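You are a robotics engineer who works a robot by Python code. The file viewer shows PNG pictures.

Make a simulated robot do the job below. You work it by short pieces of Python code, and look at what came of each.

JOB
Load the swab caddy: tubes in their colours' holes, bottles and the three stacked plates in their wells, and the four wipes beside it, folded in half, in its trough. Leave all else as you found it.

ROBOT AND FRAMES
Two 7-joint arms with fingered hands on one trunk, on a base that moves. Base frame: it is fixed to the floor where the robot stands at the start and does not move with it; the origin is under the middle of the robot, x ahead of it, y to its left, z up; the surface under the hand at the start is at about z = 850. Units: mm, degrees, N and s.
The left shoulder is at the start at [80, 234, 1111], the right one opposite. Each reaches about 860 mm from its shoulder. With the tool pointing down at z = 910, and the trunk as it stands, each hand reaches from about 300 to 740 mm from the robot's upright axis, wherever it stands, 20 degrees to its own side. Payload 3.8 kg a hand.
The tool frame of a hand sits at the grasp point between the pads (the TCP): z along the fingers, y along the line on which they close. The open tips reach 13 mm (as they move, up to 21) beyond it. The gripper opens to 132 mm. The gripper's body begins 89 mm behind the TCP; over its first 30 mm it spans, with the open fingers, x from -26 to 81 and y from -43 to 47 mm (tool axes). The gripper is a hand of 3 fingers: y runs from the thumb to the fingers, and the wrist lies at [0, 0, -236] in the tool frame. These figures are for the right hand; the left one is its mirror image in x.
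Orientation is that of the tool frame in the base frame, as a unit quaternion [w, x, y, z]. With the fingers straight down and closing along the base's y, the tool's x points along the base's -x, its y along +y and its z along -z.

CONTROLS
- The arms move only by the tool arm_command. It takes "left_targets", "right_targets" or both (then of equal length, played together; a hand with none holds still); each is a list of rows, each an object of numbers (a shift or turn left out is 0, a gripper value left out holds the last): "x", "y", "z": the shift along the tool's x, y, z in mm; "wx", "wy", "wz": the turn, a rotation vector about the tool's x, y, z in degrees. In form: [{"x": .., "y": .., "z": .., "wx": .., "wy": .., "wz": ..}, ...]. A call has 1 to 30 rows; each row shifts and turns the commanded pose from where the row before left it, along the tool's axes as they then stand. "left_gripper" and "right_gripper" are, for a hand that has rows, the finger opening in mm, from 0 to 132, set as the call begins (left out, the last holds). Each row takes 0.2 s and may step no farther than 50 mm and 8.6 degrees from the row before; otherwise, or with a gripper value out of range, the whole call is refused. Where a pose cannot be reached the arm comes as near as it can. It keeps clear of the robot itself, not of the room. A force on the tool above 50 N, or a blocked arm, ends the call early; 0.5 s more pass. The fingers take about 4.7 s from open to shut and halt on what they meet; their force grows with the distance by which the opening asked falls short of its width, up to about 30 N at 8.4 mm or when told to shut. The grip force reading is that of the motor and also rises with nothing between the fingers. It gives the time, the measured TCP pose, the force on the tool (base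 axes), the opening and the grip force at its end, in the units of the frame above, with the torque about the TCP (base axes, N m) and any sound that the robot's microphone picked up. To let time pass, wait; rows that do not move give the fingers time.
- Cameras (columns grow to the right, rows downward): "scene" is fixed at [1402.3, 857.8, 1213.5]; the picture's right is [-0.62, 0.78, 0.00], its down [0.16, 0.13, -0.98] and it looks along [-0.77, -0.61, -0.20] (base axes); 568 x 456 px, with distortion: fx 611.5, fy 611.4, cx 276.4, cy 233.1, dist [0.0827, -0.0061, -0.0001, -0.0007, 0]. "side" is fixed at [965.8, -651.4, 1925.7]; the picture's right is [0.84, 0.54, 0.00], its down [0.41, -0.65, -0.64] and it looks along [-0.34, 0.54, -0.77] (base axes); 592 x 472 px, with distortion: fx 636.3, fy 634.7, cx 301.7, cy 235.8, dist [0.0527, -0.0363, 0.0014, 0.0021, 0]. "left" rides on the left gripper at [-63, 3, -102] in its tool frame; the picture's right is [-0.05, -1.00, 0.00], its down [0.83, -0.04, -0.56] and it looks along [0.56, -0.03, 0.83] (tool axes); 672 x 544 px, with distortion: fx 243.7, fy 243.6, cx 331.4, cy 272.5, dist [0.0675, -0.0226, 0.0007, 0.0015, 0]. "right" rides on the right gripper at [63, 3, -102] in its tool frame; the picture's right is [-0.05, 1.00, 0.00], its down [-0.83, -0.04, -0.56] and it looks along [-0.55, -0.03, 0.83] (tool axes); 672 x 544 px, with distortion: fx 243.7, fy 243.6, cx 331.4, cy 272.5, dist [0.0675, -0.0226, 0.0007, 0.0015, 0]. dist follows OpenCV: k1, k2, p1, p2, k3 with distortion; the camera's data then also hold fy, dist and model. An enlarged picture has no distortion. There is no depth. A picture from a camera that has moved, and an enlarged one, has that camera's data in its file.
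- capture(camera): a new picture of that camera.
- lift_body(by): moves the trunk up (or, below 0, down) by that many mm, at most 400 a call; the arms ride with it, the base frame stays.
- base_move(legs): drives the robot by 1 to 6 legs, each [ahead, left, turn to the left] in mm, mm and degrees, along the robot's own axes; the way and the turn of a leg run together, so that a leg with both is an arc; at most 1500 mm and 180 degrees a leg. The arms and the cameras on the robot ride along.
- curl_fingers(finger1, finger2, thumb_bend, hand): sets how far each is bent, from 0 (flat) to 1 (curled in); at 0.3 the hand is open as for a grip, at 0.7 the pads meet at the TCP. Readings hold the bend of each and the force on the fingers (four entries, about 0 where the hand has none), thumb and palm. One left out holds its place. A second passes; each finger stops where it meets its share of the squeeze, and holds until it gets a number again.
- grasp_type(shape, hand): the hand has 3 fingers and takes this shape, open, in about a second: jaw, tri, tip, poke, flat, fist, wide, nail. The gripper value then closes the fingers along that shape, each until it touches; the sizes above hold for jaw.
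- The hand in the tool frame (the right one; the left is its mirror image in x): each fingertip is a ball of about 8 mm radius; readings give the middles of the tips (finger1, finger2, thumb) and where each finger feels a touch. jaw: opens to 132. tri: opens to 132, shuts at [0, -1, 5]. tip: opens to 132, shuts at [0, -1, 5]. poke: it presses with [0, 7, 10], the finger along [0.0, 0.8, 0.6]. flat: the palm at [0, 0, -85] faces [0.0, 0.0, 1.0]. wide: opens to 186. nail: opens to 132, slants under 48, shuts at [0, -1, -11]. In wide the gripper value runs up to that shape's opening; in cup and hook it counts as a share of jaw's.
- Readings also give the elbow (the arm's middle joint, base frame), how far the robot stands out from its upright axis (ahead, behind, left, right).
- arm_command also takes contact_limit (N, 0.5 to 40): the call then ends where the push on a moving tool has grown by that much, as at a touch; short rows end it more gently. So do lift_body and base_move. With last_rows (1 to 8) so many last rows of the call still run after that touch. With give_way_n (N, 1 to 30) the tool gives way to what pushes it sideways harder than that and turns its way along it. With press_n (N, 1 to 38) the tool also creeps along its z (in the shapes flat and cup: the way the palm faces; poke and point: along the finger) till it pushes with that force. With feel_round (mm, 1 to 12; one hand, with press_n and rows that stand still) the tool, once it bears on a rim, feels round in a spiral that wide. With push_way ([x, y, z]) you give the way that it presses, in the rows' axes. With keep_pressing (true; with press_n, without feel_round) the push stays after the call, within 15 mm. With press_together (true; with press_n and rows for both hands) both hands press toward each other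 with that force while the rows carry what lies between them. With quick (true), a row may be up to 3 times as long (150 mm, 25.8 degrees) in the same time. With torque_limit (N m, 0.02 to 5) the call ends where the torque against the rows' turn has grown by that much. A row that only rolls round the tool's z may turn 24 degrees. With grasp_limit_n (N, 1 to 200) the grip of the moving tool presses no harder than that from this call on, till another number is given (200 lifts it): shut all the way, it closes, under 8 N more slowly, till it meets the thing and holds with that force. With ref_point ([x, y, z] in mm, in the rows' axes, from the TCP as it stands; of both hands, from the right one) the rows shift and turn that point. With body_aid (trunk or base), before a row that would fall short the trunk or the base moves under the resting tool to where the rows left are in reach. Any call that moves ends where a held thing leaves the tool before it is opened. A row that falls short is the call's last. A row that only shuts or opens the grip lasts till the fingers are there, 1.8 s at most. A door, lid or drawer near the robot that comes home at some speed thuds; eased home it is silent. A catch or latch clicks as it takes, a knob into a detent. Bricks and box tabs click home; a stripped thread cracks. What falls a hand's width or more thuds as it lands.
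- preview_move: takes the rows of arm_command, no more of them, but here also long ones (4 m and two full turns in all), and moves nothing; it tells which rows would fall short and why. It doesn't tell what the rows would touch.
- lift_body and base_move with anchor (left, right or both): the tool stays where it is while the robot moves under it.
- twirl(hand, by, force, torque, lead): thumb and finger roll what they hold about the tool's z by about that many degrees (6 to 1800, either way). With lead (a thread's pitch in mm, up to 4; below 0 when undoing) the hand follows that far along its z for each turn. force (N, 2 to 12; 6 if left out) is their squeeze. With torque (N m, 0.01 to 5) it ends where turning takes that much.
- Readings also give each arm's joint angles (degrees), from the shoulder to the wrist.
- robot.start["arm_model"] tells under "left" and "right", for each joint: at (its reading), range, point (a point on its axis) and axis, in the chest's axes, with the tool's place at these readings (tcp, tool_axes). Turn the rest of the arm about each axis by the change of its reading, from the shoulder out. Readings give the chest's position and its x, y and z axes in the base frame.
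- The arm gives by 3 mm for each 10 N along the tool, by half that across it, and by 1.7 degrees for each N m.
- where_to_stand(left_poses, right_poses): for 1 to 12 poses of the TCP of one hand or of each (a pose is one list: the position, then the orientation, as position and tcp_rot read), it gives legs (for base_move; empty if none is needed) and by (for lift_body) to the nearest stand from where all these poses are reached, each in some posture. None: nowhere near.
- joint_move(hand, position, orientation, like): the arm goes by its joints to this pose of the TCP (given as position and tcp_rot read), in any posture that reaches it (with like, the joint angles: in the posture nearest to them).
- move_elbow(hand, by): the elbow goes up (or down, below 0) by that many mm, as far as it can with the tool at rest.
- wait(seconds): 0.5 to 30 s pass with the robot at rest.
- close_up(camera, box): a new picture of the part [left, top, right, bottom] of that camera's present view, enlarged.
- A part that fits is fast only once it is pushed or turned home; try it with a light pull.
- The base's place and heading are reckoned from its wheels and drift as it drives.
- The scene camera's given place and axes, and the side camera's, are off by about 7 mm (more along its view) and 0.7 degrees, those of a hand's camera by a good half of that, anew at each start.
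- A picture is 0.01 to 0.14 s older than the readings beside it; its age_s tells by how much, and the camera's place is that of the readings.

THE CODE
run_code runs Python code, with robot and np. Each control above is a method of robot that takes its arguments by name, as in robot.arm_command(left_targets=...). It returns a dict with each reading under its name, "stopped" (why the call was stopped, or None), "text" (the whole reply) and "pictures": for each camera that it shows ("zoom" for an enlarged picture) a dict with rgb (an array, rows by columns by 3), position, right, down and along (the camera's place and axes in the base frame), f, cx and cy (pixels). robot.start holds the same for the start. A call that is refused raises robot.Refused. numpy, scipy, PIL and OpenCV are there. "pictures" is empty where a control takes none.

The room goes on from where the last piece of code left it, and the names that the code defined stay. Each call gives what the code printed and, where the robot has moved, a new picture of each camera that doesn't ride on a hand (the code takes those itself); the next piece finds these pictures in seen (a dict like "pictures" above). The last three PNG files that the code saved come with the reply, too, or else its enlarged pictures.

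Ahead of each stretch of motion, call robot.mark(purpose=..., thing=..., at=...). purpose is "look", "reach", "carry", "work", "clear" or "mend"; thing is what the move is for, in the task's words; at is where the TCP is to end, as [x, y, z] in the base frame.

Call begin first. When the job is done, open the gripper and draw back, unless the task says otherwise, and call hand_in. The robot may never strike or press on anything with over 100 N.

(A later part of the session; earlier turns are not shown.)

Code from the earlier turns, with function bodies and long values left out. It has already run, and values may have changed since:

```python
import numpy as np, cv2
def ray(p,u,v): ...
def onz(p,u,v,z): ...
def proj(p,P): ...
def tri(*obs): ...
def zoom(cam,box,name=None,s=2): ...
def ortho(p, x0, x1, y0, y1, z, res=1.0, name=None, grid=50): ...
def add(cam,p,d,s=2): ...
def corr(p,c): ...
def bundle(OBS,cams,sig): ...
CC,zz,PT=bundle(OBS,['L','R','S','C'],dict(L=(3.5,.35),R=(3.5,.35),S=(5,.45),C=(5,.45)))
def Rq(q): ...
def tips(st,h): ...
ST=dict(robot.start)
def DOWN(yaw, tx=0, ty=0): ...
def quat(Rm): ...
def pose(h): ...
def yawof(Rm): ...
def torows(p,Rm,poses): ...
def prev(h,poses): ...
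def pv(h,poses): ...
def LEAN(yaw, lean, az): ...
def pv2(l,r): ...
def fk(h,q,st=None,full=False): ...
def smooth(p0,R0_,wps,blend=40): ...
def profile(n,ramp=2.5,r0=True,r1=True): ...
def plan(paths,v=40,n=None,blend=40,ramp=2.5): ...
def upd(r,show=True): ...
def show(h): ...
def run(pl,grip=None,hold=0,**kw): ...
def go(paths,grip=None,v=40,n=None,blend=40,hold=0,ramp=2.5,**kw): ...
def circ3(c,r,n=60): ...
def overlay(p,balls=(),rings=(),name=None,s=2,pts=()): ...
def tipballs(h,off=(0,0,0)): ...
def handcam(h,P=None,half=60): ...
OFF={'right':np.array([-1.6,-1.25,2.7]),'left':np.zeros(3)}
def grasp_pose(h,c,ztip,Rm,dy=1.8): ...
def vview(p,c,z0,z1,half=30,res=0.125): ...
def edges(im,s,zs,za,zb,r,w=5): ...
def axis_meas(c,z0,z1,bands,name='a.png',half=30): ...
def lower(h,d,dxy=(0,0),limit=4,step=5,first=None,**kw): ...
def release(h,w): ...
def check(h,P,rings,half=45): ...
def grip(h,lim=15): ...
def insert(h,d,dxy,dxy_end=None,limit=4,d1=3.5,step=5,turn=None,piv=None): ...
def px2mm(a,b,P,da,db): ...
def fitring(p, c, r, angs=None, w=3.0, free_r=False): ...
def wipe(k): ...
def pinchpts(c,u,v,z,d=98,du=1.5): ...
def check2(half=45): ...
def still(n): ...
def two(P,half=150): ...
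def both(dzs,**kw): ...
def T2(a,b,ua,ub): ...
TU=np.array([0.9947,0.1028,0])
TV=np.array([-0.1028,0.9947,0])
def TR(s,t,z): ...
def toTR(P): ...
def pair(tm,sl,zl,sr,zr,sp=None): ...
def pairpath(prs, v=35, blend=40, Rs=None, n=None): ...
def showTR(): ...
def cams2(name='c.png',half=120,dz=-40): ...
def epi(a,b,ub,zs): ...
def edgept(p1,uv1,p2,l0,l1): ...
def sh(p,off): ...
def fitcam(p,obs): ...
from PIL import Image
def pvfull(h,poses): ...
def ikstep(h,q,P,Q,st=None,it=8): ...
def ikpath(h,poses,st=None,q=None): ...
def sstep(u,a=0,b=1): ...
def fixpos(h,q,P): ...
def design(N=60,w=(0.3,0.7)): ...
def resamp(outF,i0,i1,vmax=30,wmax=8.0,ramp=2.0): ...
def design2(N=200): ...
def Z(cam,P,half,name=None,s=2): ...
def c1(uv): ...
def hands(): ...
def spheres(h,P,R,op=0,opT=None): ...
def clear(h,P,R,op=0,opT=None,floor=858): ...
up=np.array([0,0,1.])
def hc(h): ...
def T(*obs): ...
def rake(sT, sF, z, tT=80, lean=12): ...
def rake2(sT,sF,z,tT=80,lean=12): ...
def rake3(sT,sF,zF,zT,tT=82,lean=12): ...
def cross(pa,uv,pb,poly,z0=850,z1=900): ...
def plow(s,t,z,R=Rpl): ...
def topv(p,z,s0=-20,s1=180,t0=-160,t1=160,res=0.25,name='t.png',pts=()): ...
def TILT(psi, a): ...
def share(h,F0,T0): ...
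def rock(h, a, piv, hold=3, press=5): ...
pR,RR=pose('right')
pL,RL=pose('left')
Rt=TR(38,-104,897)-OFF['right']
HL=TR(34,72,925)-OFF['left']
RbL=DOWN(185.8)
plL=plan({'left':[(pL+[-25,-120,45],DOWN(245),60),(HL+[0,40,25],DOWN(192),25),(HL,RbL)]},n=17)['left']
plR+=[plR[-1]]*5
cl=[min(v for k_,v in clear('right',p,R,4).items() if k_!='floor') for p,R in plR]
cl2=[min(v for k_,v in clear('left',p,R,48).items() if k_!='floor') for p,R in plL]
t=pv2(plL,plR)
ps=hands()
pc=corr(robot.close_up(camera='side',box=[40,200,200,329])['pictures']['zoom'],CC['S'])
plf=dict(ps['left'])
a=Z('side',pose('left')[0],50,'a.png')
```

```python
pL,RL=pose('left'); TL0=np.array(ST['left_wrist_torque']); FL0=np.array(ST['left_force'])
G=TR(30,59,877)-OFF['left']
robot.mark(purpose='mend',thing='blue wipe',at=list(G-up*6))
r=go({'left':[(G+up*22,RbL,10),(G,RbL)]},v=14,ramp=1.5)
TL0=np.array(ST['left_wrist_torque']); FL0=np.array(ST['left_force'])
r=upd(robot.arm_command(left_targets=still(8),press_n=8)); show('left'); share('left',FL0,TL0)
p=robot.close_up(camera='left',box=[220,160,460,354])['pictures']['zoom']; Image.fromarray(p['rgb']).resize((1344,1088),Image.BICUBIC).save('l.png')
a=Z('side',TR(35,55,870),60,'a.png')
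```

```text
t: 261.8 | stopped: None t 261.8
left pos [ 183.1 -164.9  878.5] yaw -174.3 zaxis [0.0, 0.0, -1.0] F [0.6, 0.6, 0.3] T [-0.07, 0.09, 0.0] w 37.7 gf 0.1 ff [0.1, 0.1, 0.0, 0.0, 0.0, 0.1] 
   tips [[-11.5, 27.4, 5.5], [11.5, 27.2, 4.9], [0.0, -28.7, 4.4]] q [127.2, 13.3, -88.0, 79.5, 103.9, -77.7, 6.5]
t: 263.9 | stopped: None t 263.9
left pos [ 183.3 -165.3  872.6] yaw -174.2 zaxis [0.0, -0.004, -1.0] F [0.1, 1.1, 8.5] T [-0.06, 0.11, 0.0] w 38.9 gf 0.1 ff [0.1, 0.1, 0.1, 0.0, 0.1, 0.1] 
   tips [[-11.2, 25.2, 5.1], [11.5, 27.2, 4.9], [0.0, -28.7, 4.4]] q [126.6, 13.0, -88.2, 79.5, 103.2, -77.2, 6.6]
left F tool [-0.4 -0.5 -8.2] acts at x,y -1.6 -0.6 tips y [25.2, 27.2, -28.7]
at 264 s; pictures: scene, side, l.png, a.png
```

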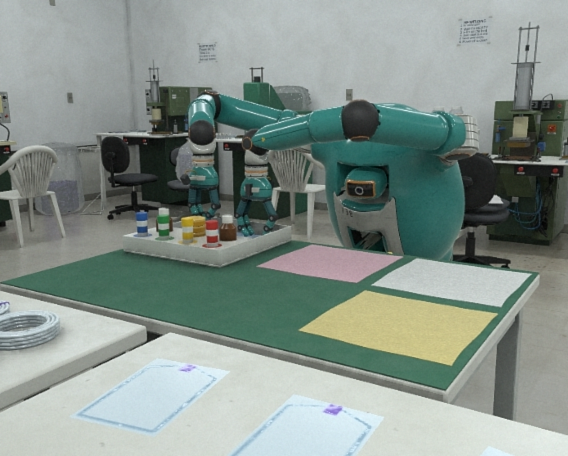

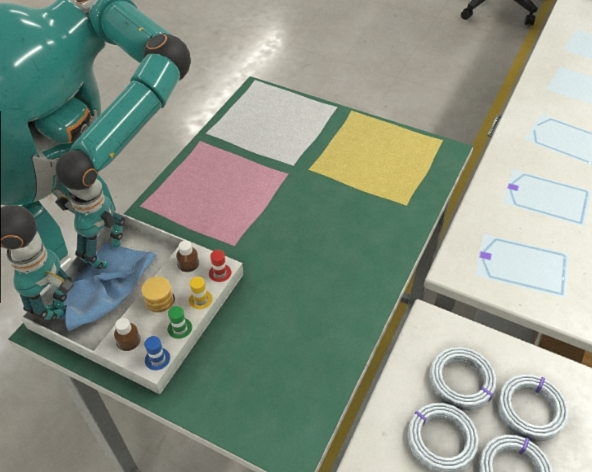

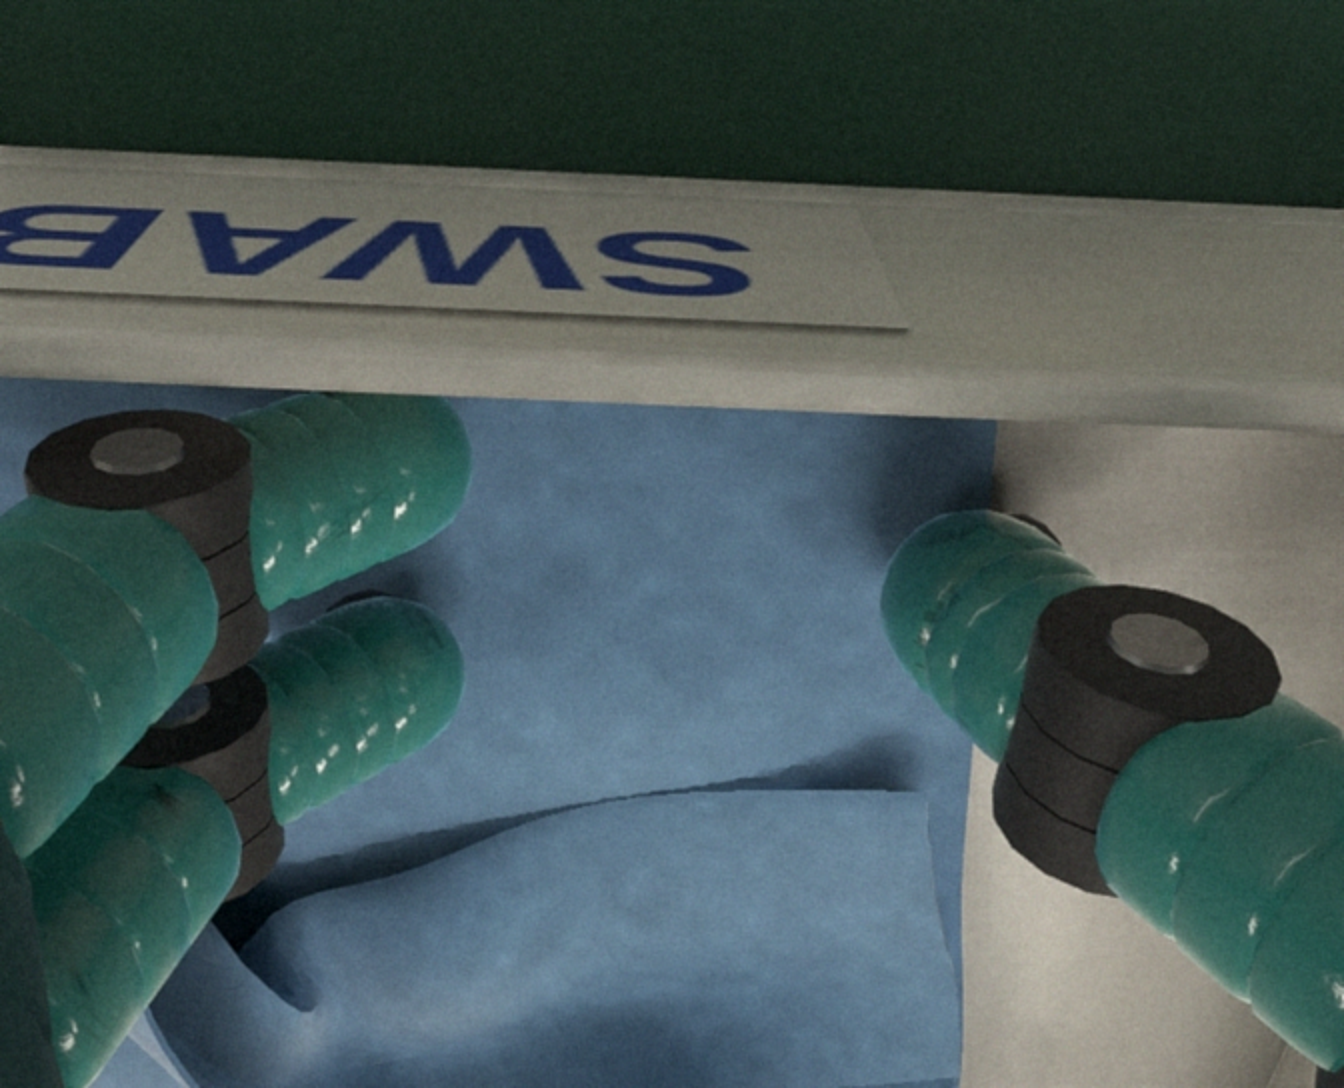

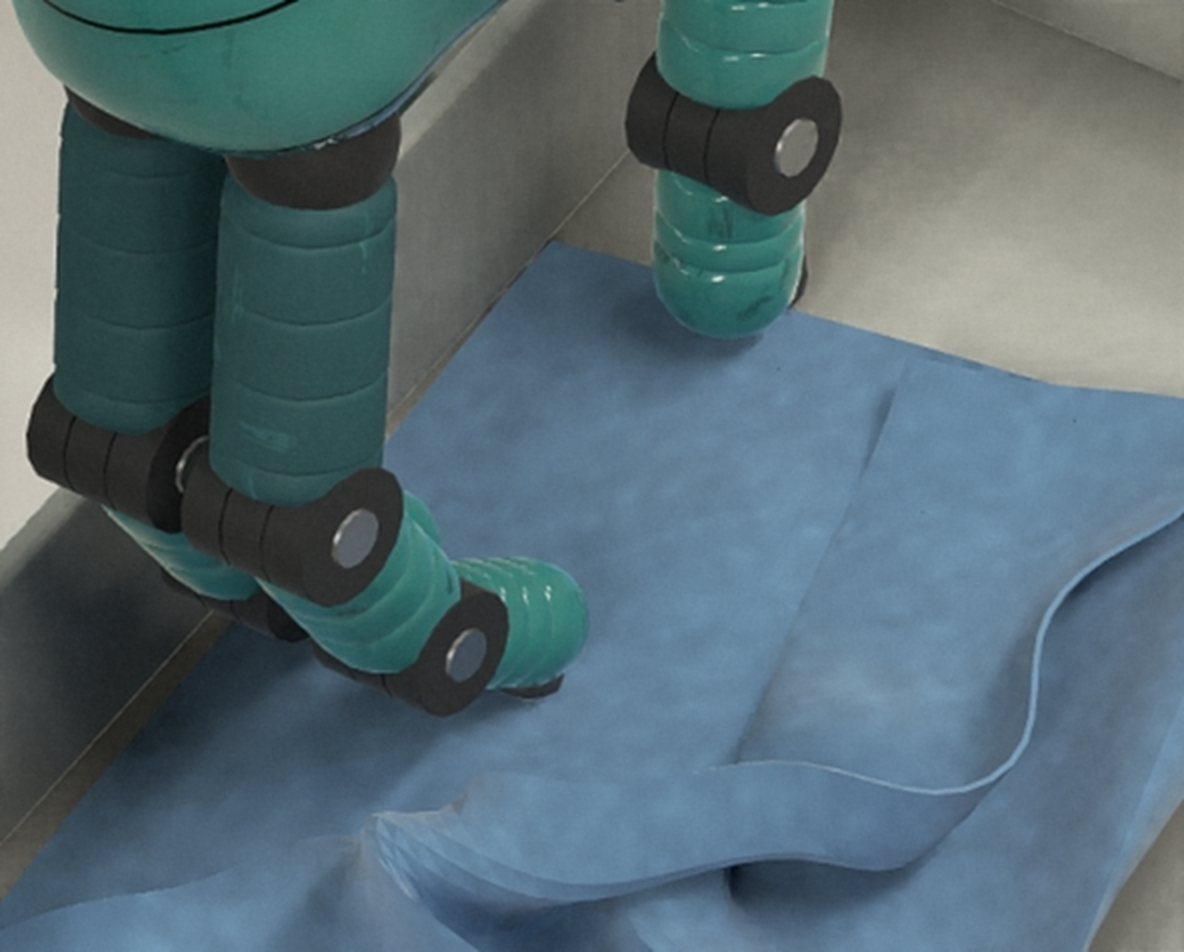

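```python
pR,RR=pose('right')
r=go({'right':[(pR+TV*23-TU*2-up*3,RR)]},n=3)
r=upd(robot.arm_command(left_targets=still(8),left_gripper=0,press_n=8,grasp_limit_n=20)); show('left'); share('left',FL0,TL0); showTR()
p=robot.close_up(camera='left',box=[220,160,460,354])['pictures']['zoom']; Image.fromarray(p['rgb']).resize((1344,1088),Image.BICUBIC).save('l.png')
a=Z('side',TR(45,0,870),115,'a.png')
```

```text
t: 265.1 | stopped: None t 265.1
right pos [ 207.6 -309.1  888.4] yaw -174.3 zaxis [-0.002, -0.0, -1.0] F [-0.4, -0.4, 0.1] T [0.06, -0.08, 0.01] w 0.0 gf 19.8 ff [0.0, 0.0, 0.1, 0.0, 0.0, 0.1] 
   tips [[12.5, 5.1, 5.6], [-11.7, 5.5, 5.5], [0.7, -7.2, 4.8]] q [119.4, 93.3, -99.6, 121.1, -80.0, 74.3, -45.6]
t: 269.1 | stopped: None t 269.1
left pos [ 183.6 -164.9  872.6] yaw -174.3 zaxis [0.0, 0.0, -1.0] F [-0.4, 1.5, 8.9] T [0.01, 0.07, -0.02] w 0.0 gf 20.2 ff [0.0, 0.0, 0.1, 0.0, 0.0, 0.0] 
   tips [[-11.8, 6.0, 4.4], [11.9, -0.6, 4.1], [-0.4, -5.0, 4.1]] q [126.5, 12.9, -88.1, 79.3, 103.2, -77.5, 6.5]
left F tool [-0.9 -1.  -8.6] acts at x,y 4.6 -7.5 tips y [6.0, -0.6, -5.0]
left s,t,z [ 29.7  59.  871.6]
right s,t,z [ 34.6 -82.  890.4]
at 269 s; pictures: scene, side, l.png, a.png
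```

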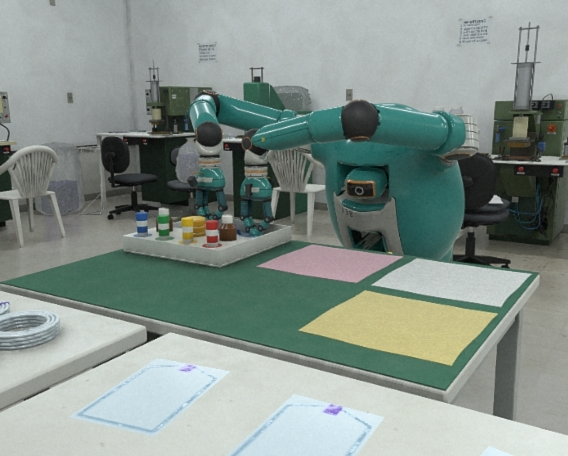

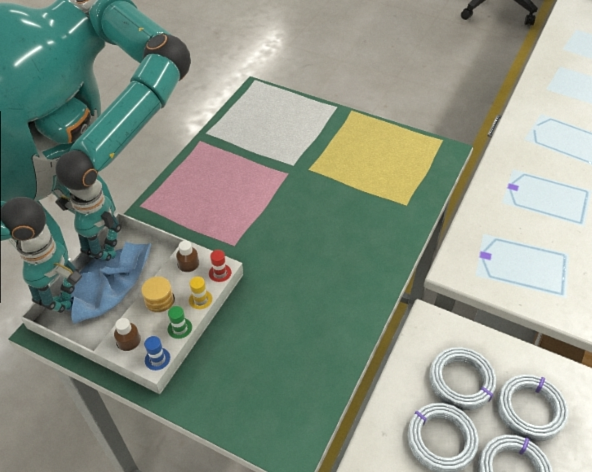

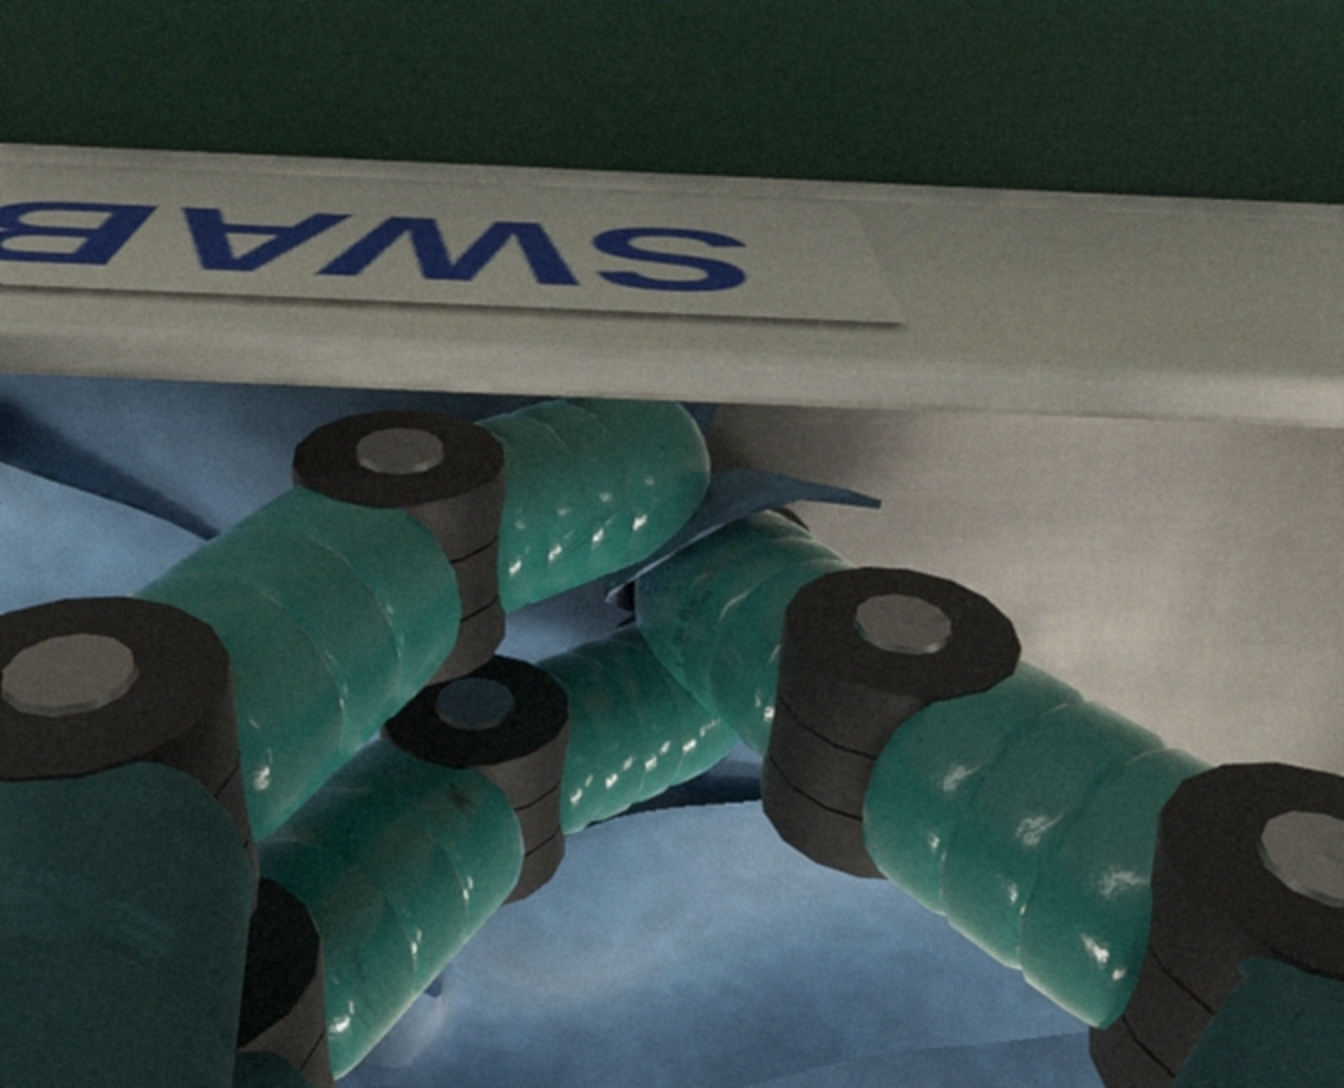

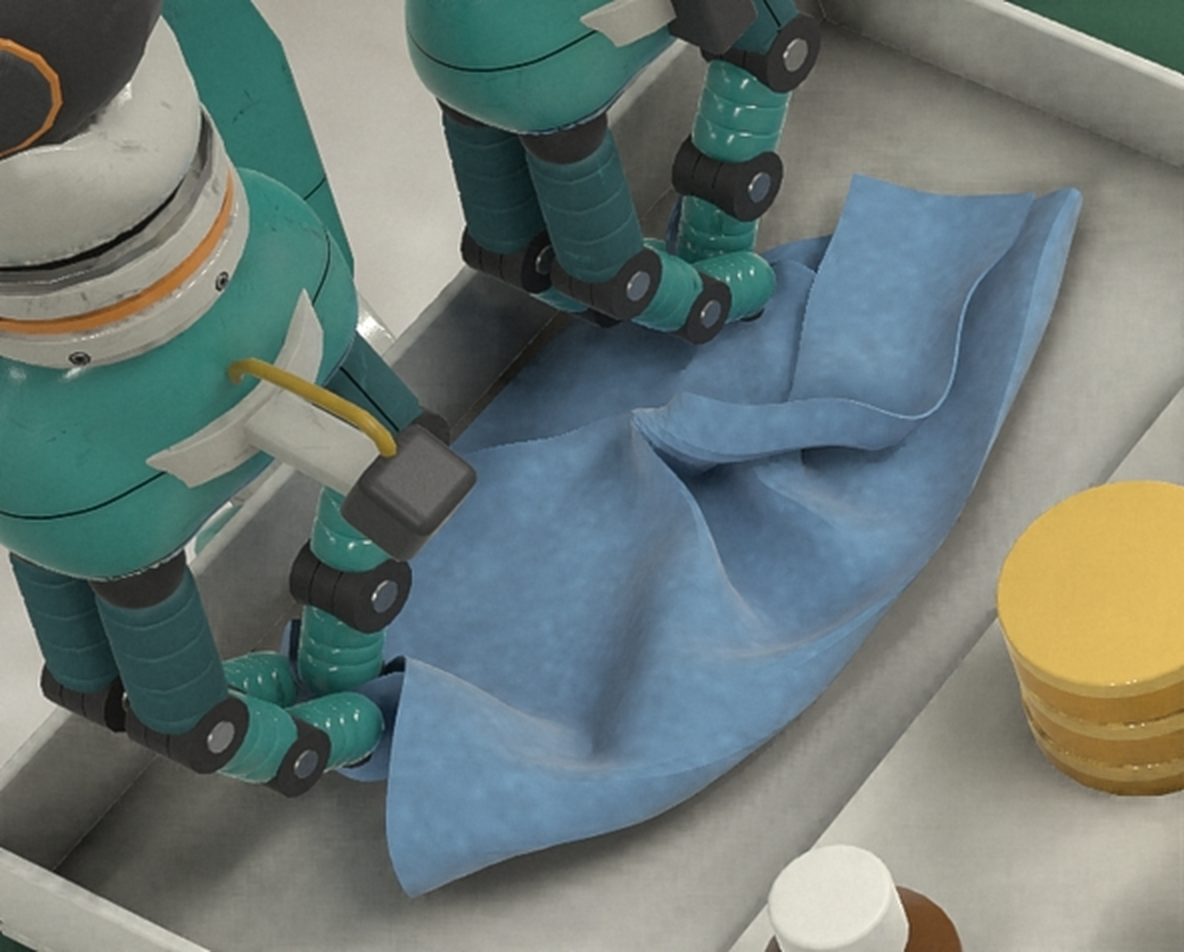

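```python
OFF['left']=np.array([-1.5,-4.,-1.]); OFF['right']=np.array([-1.,0.,2.])
SP=140; RH=DOWN(185.8)
prs=[pair(-10,33,900,33,903),pair(-3,25,1000,25,1000),pair(0,15,1105,15,1105)]
pl=pairpath(prs,v=16,blend=[15,40],Rs=[RH]*3); t=pv2(pl['left'],pl['right']); print(len(pl['left']),t)
if t.startswith('every'):
    robot.mark(purpose='mend',thing='blue wipe',at=list(prs[-1]['right']))
    r=run(pl,hold=2); showTR(); a,b=two(TR(40,0,990),170)
```

```text
17 every row is in reach
t: 273.0 | stopped: None t 273.0
left pos [ 170.4 -156.2 1101.7] yaw -174.3 zaxis [0.0, 0.0, -1.0] F [0.5, 0.0, 0.0] T [0.03, 0.08, -0.01] w 0.0 gf 19.8 ff [0.0, 0.1, 0.1, 0.0, 0.0, 0.0] 
   tips [[-11.8, 6.0, 4.4], [12.0, -1.0, 4.0], [0.4, -4.9, 2.6]] q [144.2, 18.2, -73.5, 68.9, 117.4, -99.2, 1.2]
right pos [ 185.1 -300.2 1103.3] yaw -174.0 zaxis [-0.002, -0.0, -1.0] F [-0.4, -0.1, 0.0] T [0.03, -0.06, -0.01] w 0.0 gf 20.1 ff [0.0, 0.0, 0.1, 0.0, 0.0, 0.0] 
   tips [[12.5, 5.1, 5.6], [-11.5, 3.6, 4.6], [0.7, -7.2, 4.8]] q [139.7, 94.0, -84.8, 111.1, -60.0, 105.0, -45.8]
left s,t,z [  15.1   70.2 1100.7]
right s,t,z [  15.8  -70.6 1105.3]
at 275 s; pictures: scene, side, a.png, b.png
```

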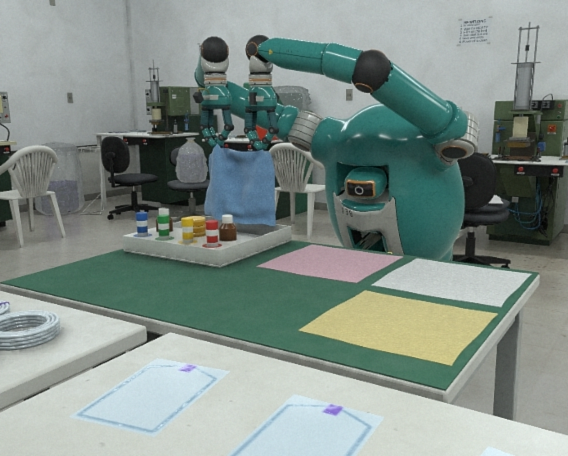

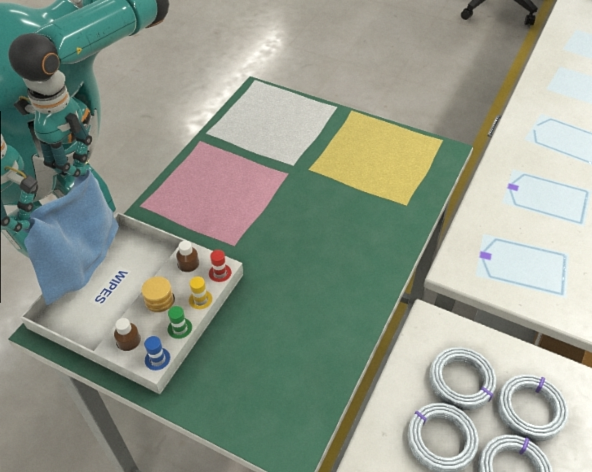

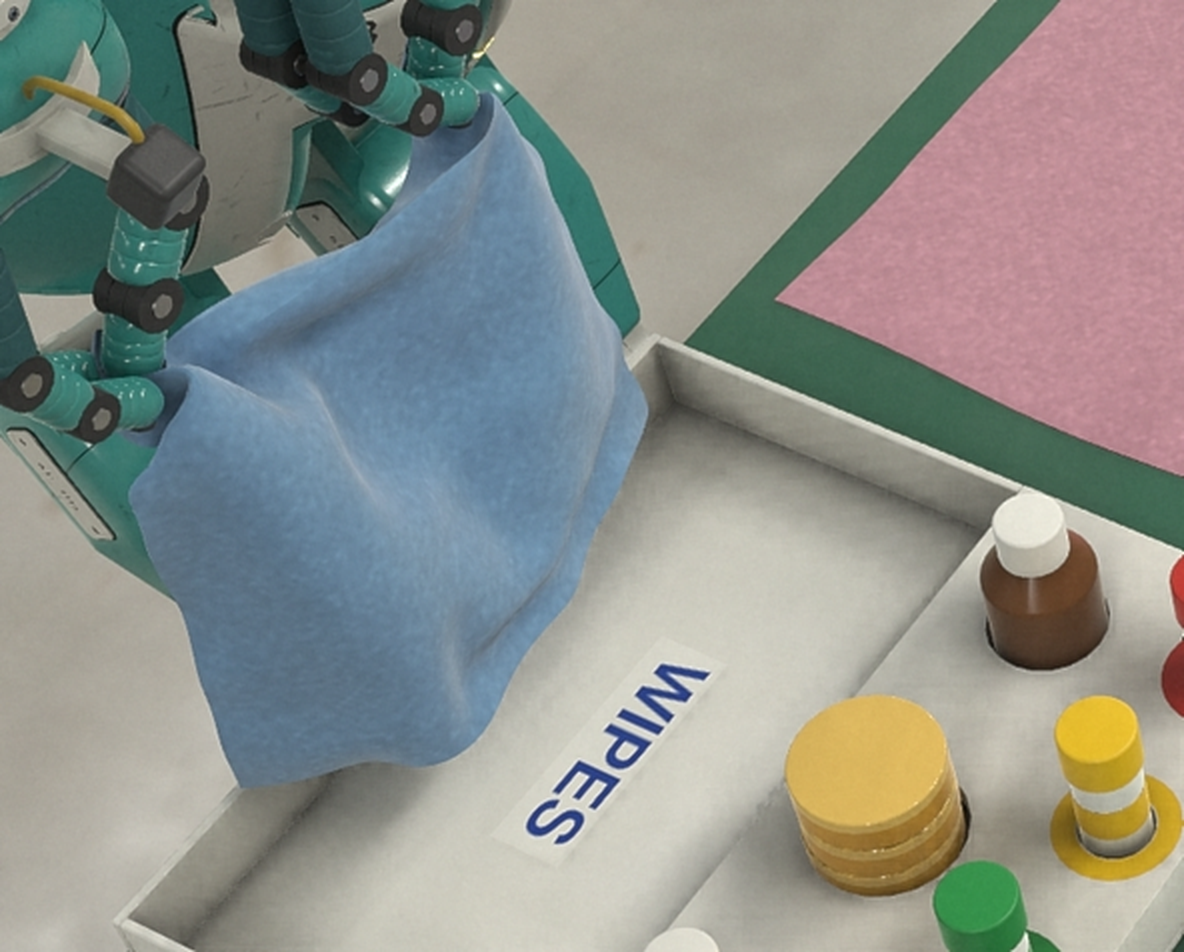

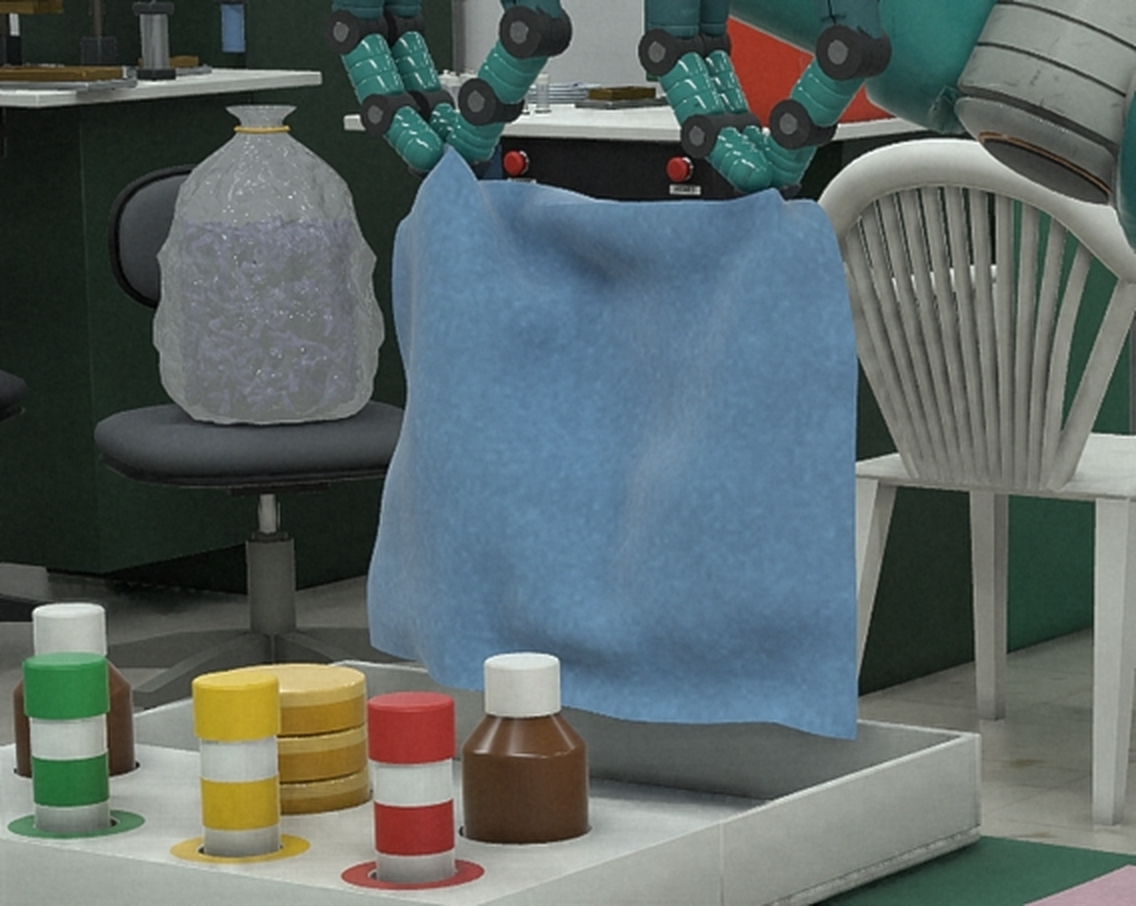

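```python
print('BR',toTR(T2(a,b,(242,787),(372,648)))); print('BL',toTR(T2(a,b,(648,410),(856,740))))
poly=[(372,648),(410,662),(440,683),(500,695),(570,712),(640,721),(700,723),(780,723),(820,735),(856,740)]
for uv in [(300,778),(360,763),(410,768),(450,760),(490,720),(520,660),(580,580),(620,480)]: print(uv,cross(a,uv,b,poly,860,940))
ps=hands()
```

```text
[ 192.6 -331.4  912.1] [10.2, 10.2]
BR [  21.1 -102.5  912.1]
[ 168.3 -116.4  892.2] [3.1, 3.1]
BL [ 19.  113.9 892.2]
(300, 778) (array([  9.1, -73.4, 889.5]), 0.1)
(360, 763) (array([ 26.8, -61. , 894. ]), 0.2)
(410, 768) (array([ 48. , -57.6, 900. ]), 0.1)
(450, 760) (array([ 61.5, -50.8, 904.7]), 0.1)
(490, 720) (array([ 61.1, -29.8, 902. ]), 0.1)
(520, 660) (array([ 49.5,  -1. , 895.5]), 0.2)
(580, 580) (array([ 45.2,  38.3, 894.2]), 0.3)
(620, 480) (array([ 29.9,  82.4, 895.2]), 0.1)
at 275 s; pictures: l.png, r.png
```

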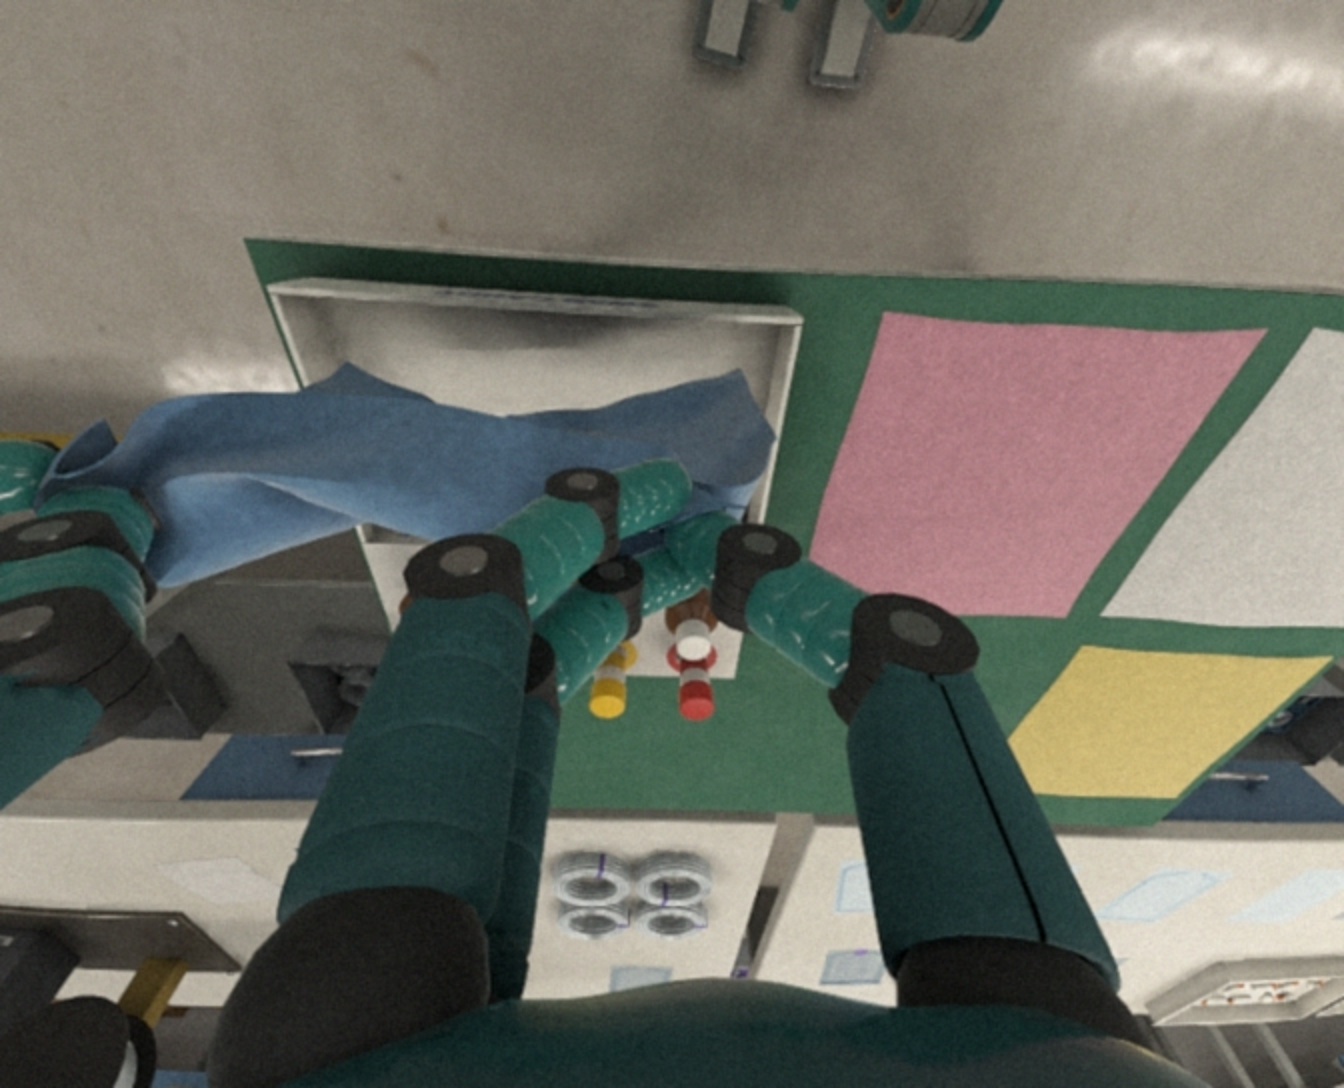

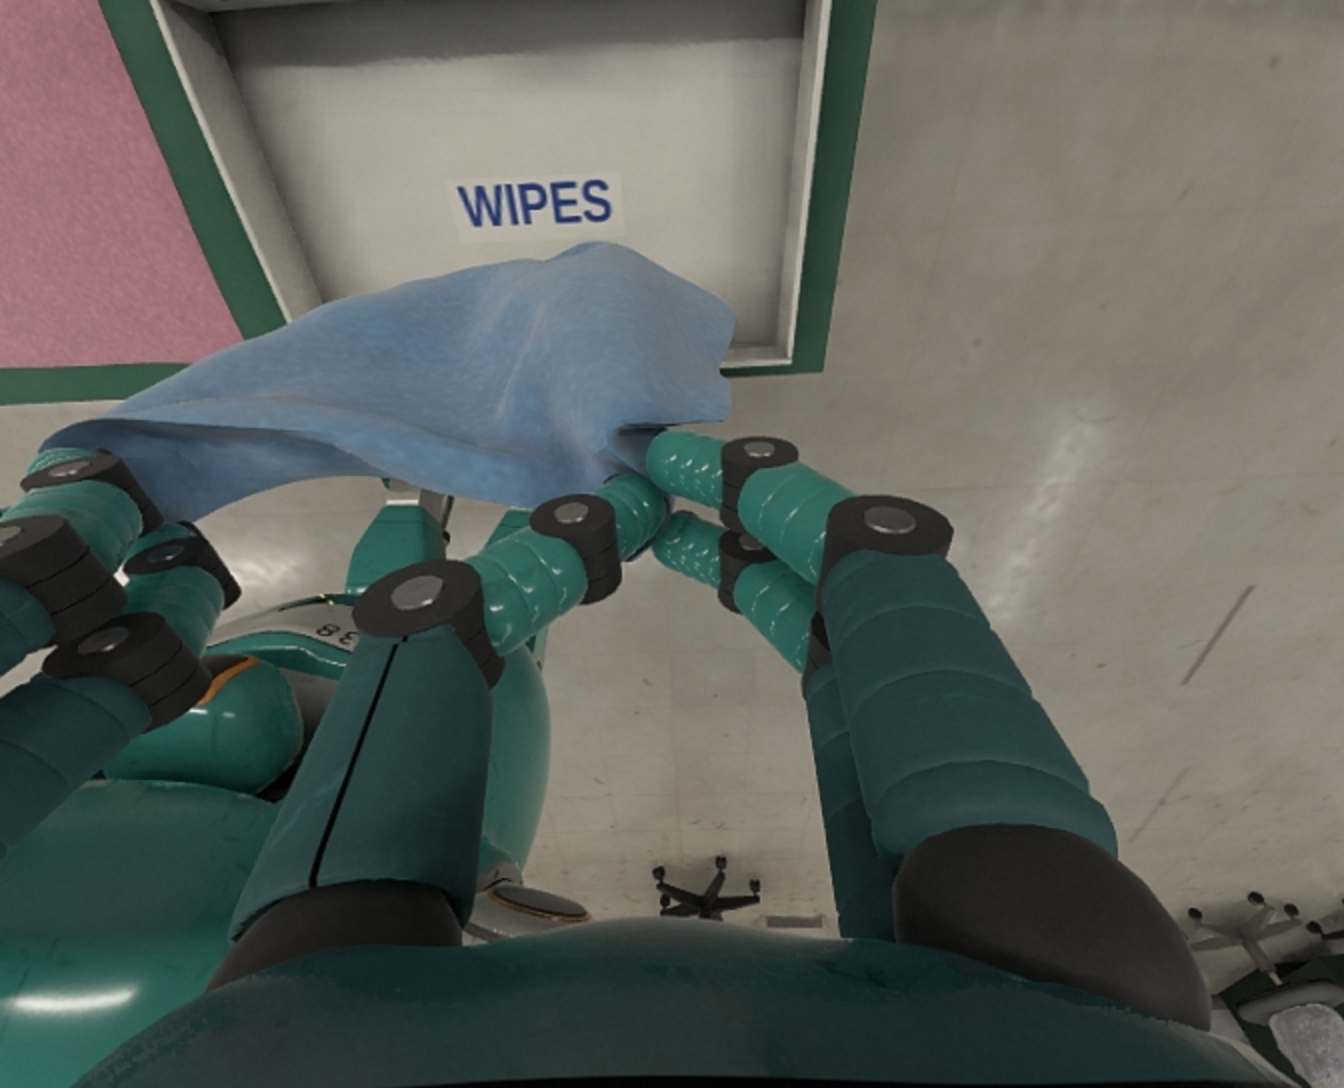

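```python
SP=142
prs=[pair(-6,14,1072,18,1072),pair(-6,128,962,128,962)]
pl=pairpath(prs,v=15,blend=[12],Rs=[RH]*2); t=pv2(pl['left'],pl['right']); print(len(pl['left']),t)
if t.startswith('every'):
    robot.mark(purpose='work',thing='blue wipe',at=list(prs[-1]['right']))
    r=run(pl,hold=1); showTR(); a=Z('side',TR(70,0,900),150,'a.png'); ps=hands()
```

```text
15 every row is in reach
t: 278.8 | stopped: None t 278.8
left pos [ 283.  -150.2  962.7] yaw -174.3 zaxis [-0.002, 0.002, -1.0] F [0.5, 0.3, 0.0] T [-0.03, 0.08, 0.0] w 0.0 gf 20.0 ff [0.0, 0.1, 0.0, 0.0, 0.0, 0.1] 
   tips [[-11.8, 6.0, 4.4], [12.0, -1.0, 4.0], [0.4, -4.9, 2.6]] q [130.5, 12.1, -82.4, 53.9, 107.0, -90.4, -15.2]
right pos [ 297.5 -294.9  959.7] yaw -173.8 zaxis [-0.002, -0.004, -1.0] F [-0.6, -0.1, 0.0] T [0.03, -0.09, 0.01] w 0.0 gf 20.1 ff [0.0, 0.0, 0.0, 0.0, 0.0, 0.0] 
   tips [[12.5, 5.1, 5.6], [-11.5, 3.6, 4.6], [0.7, -7.2, 4.8]] q [124.4, 81.3, -94.5, 98.5, -72.3, 84.8, -54.6]
left s,t,z [127.7  64.6 961.7]
right s,t,z [128.2 -76.9 961.7]
at 279 s; pictures: scene, side, a.png, l.png, r.png
```

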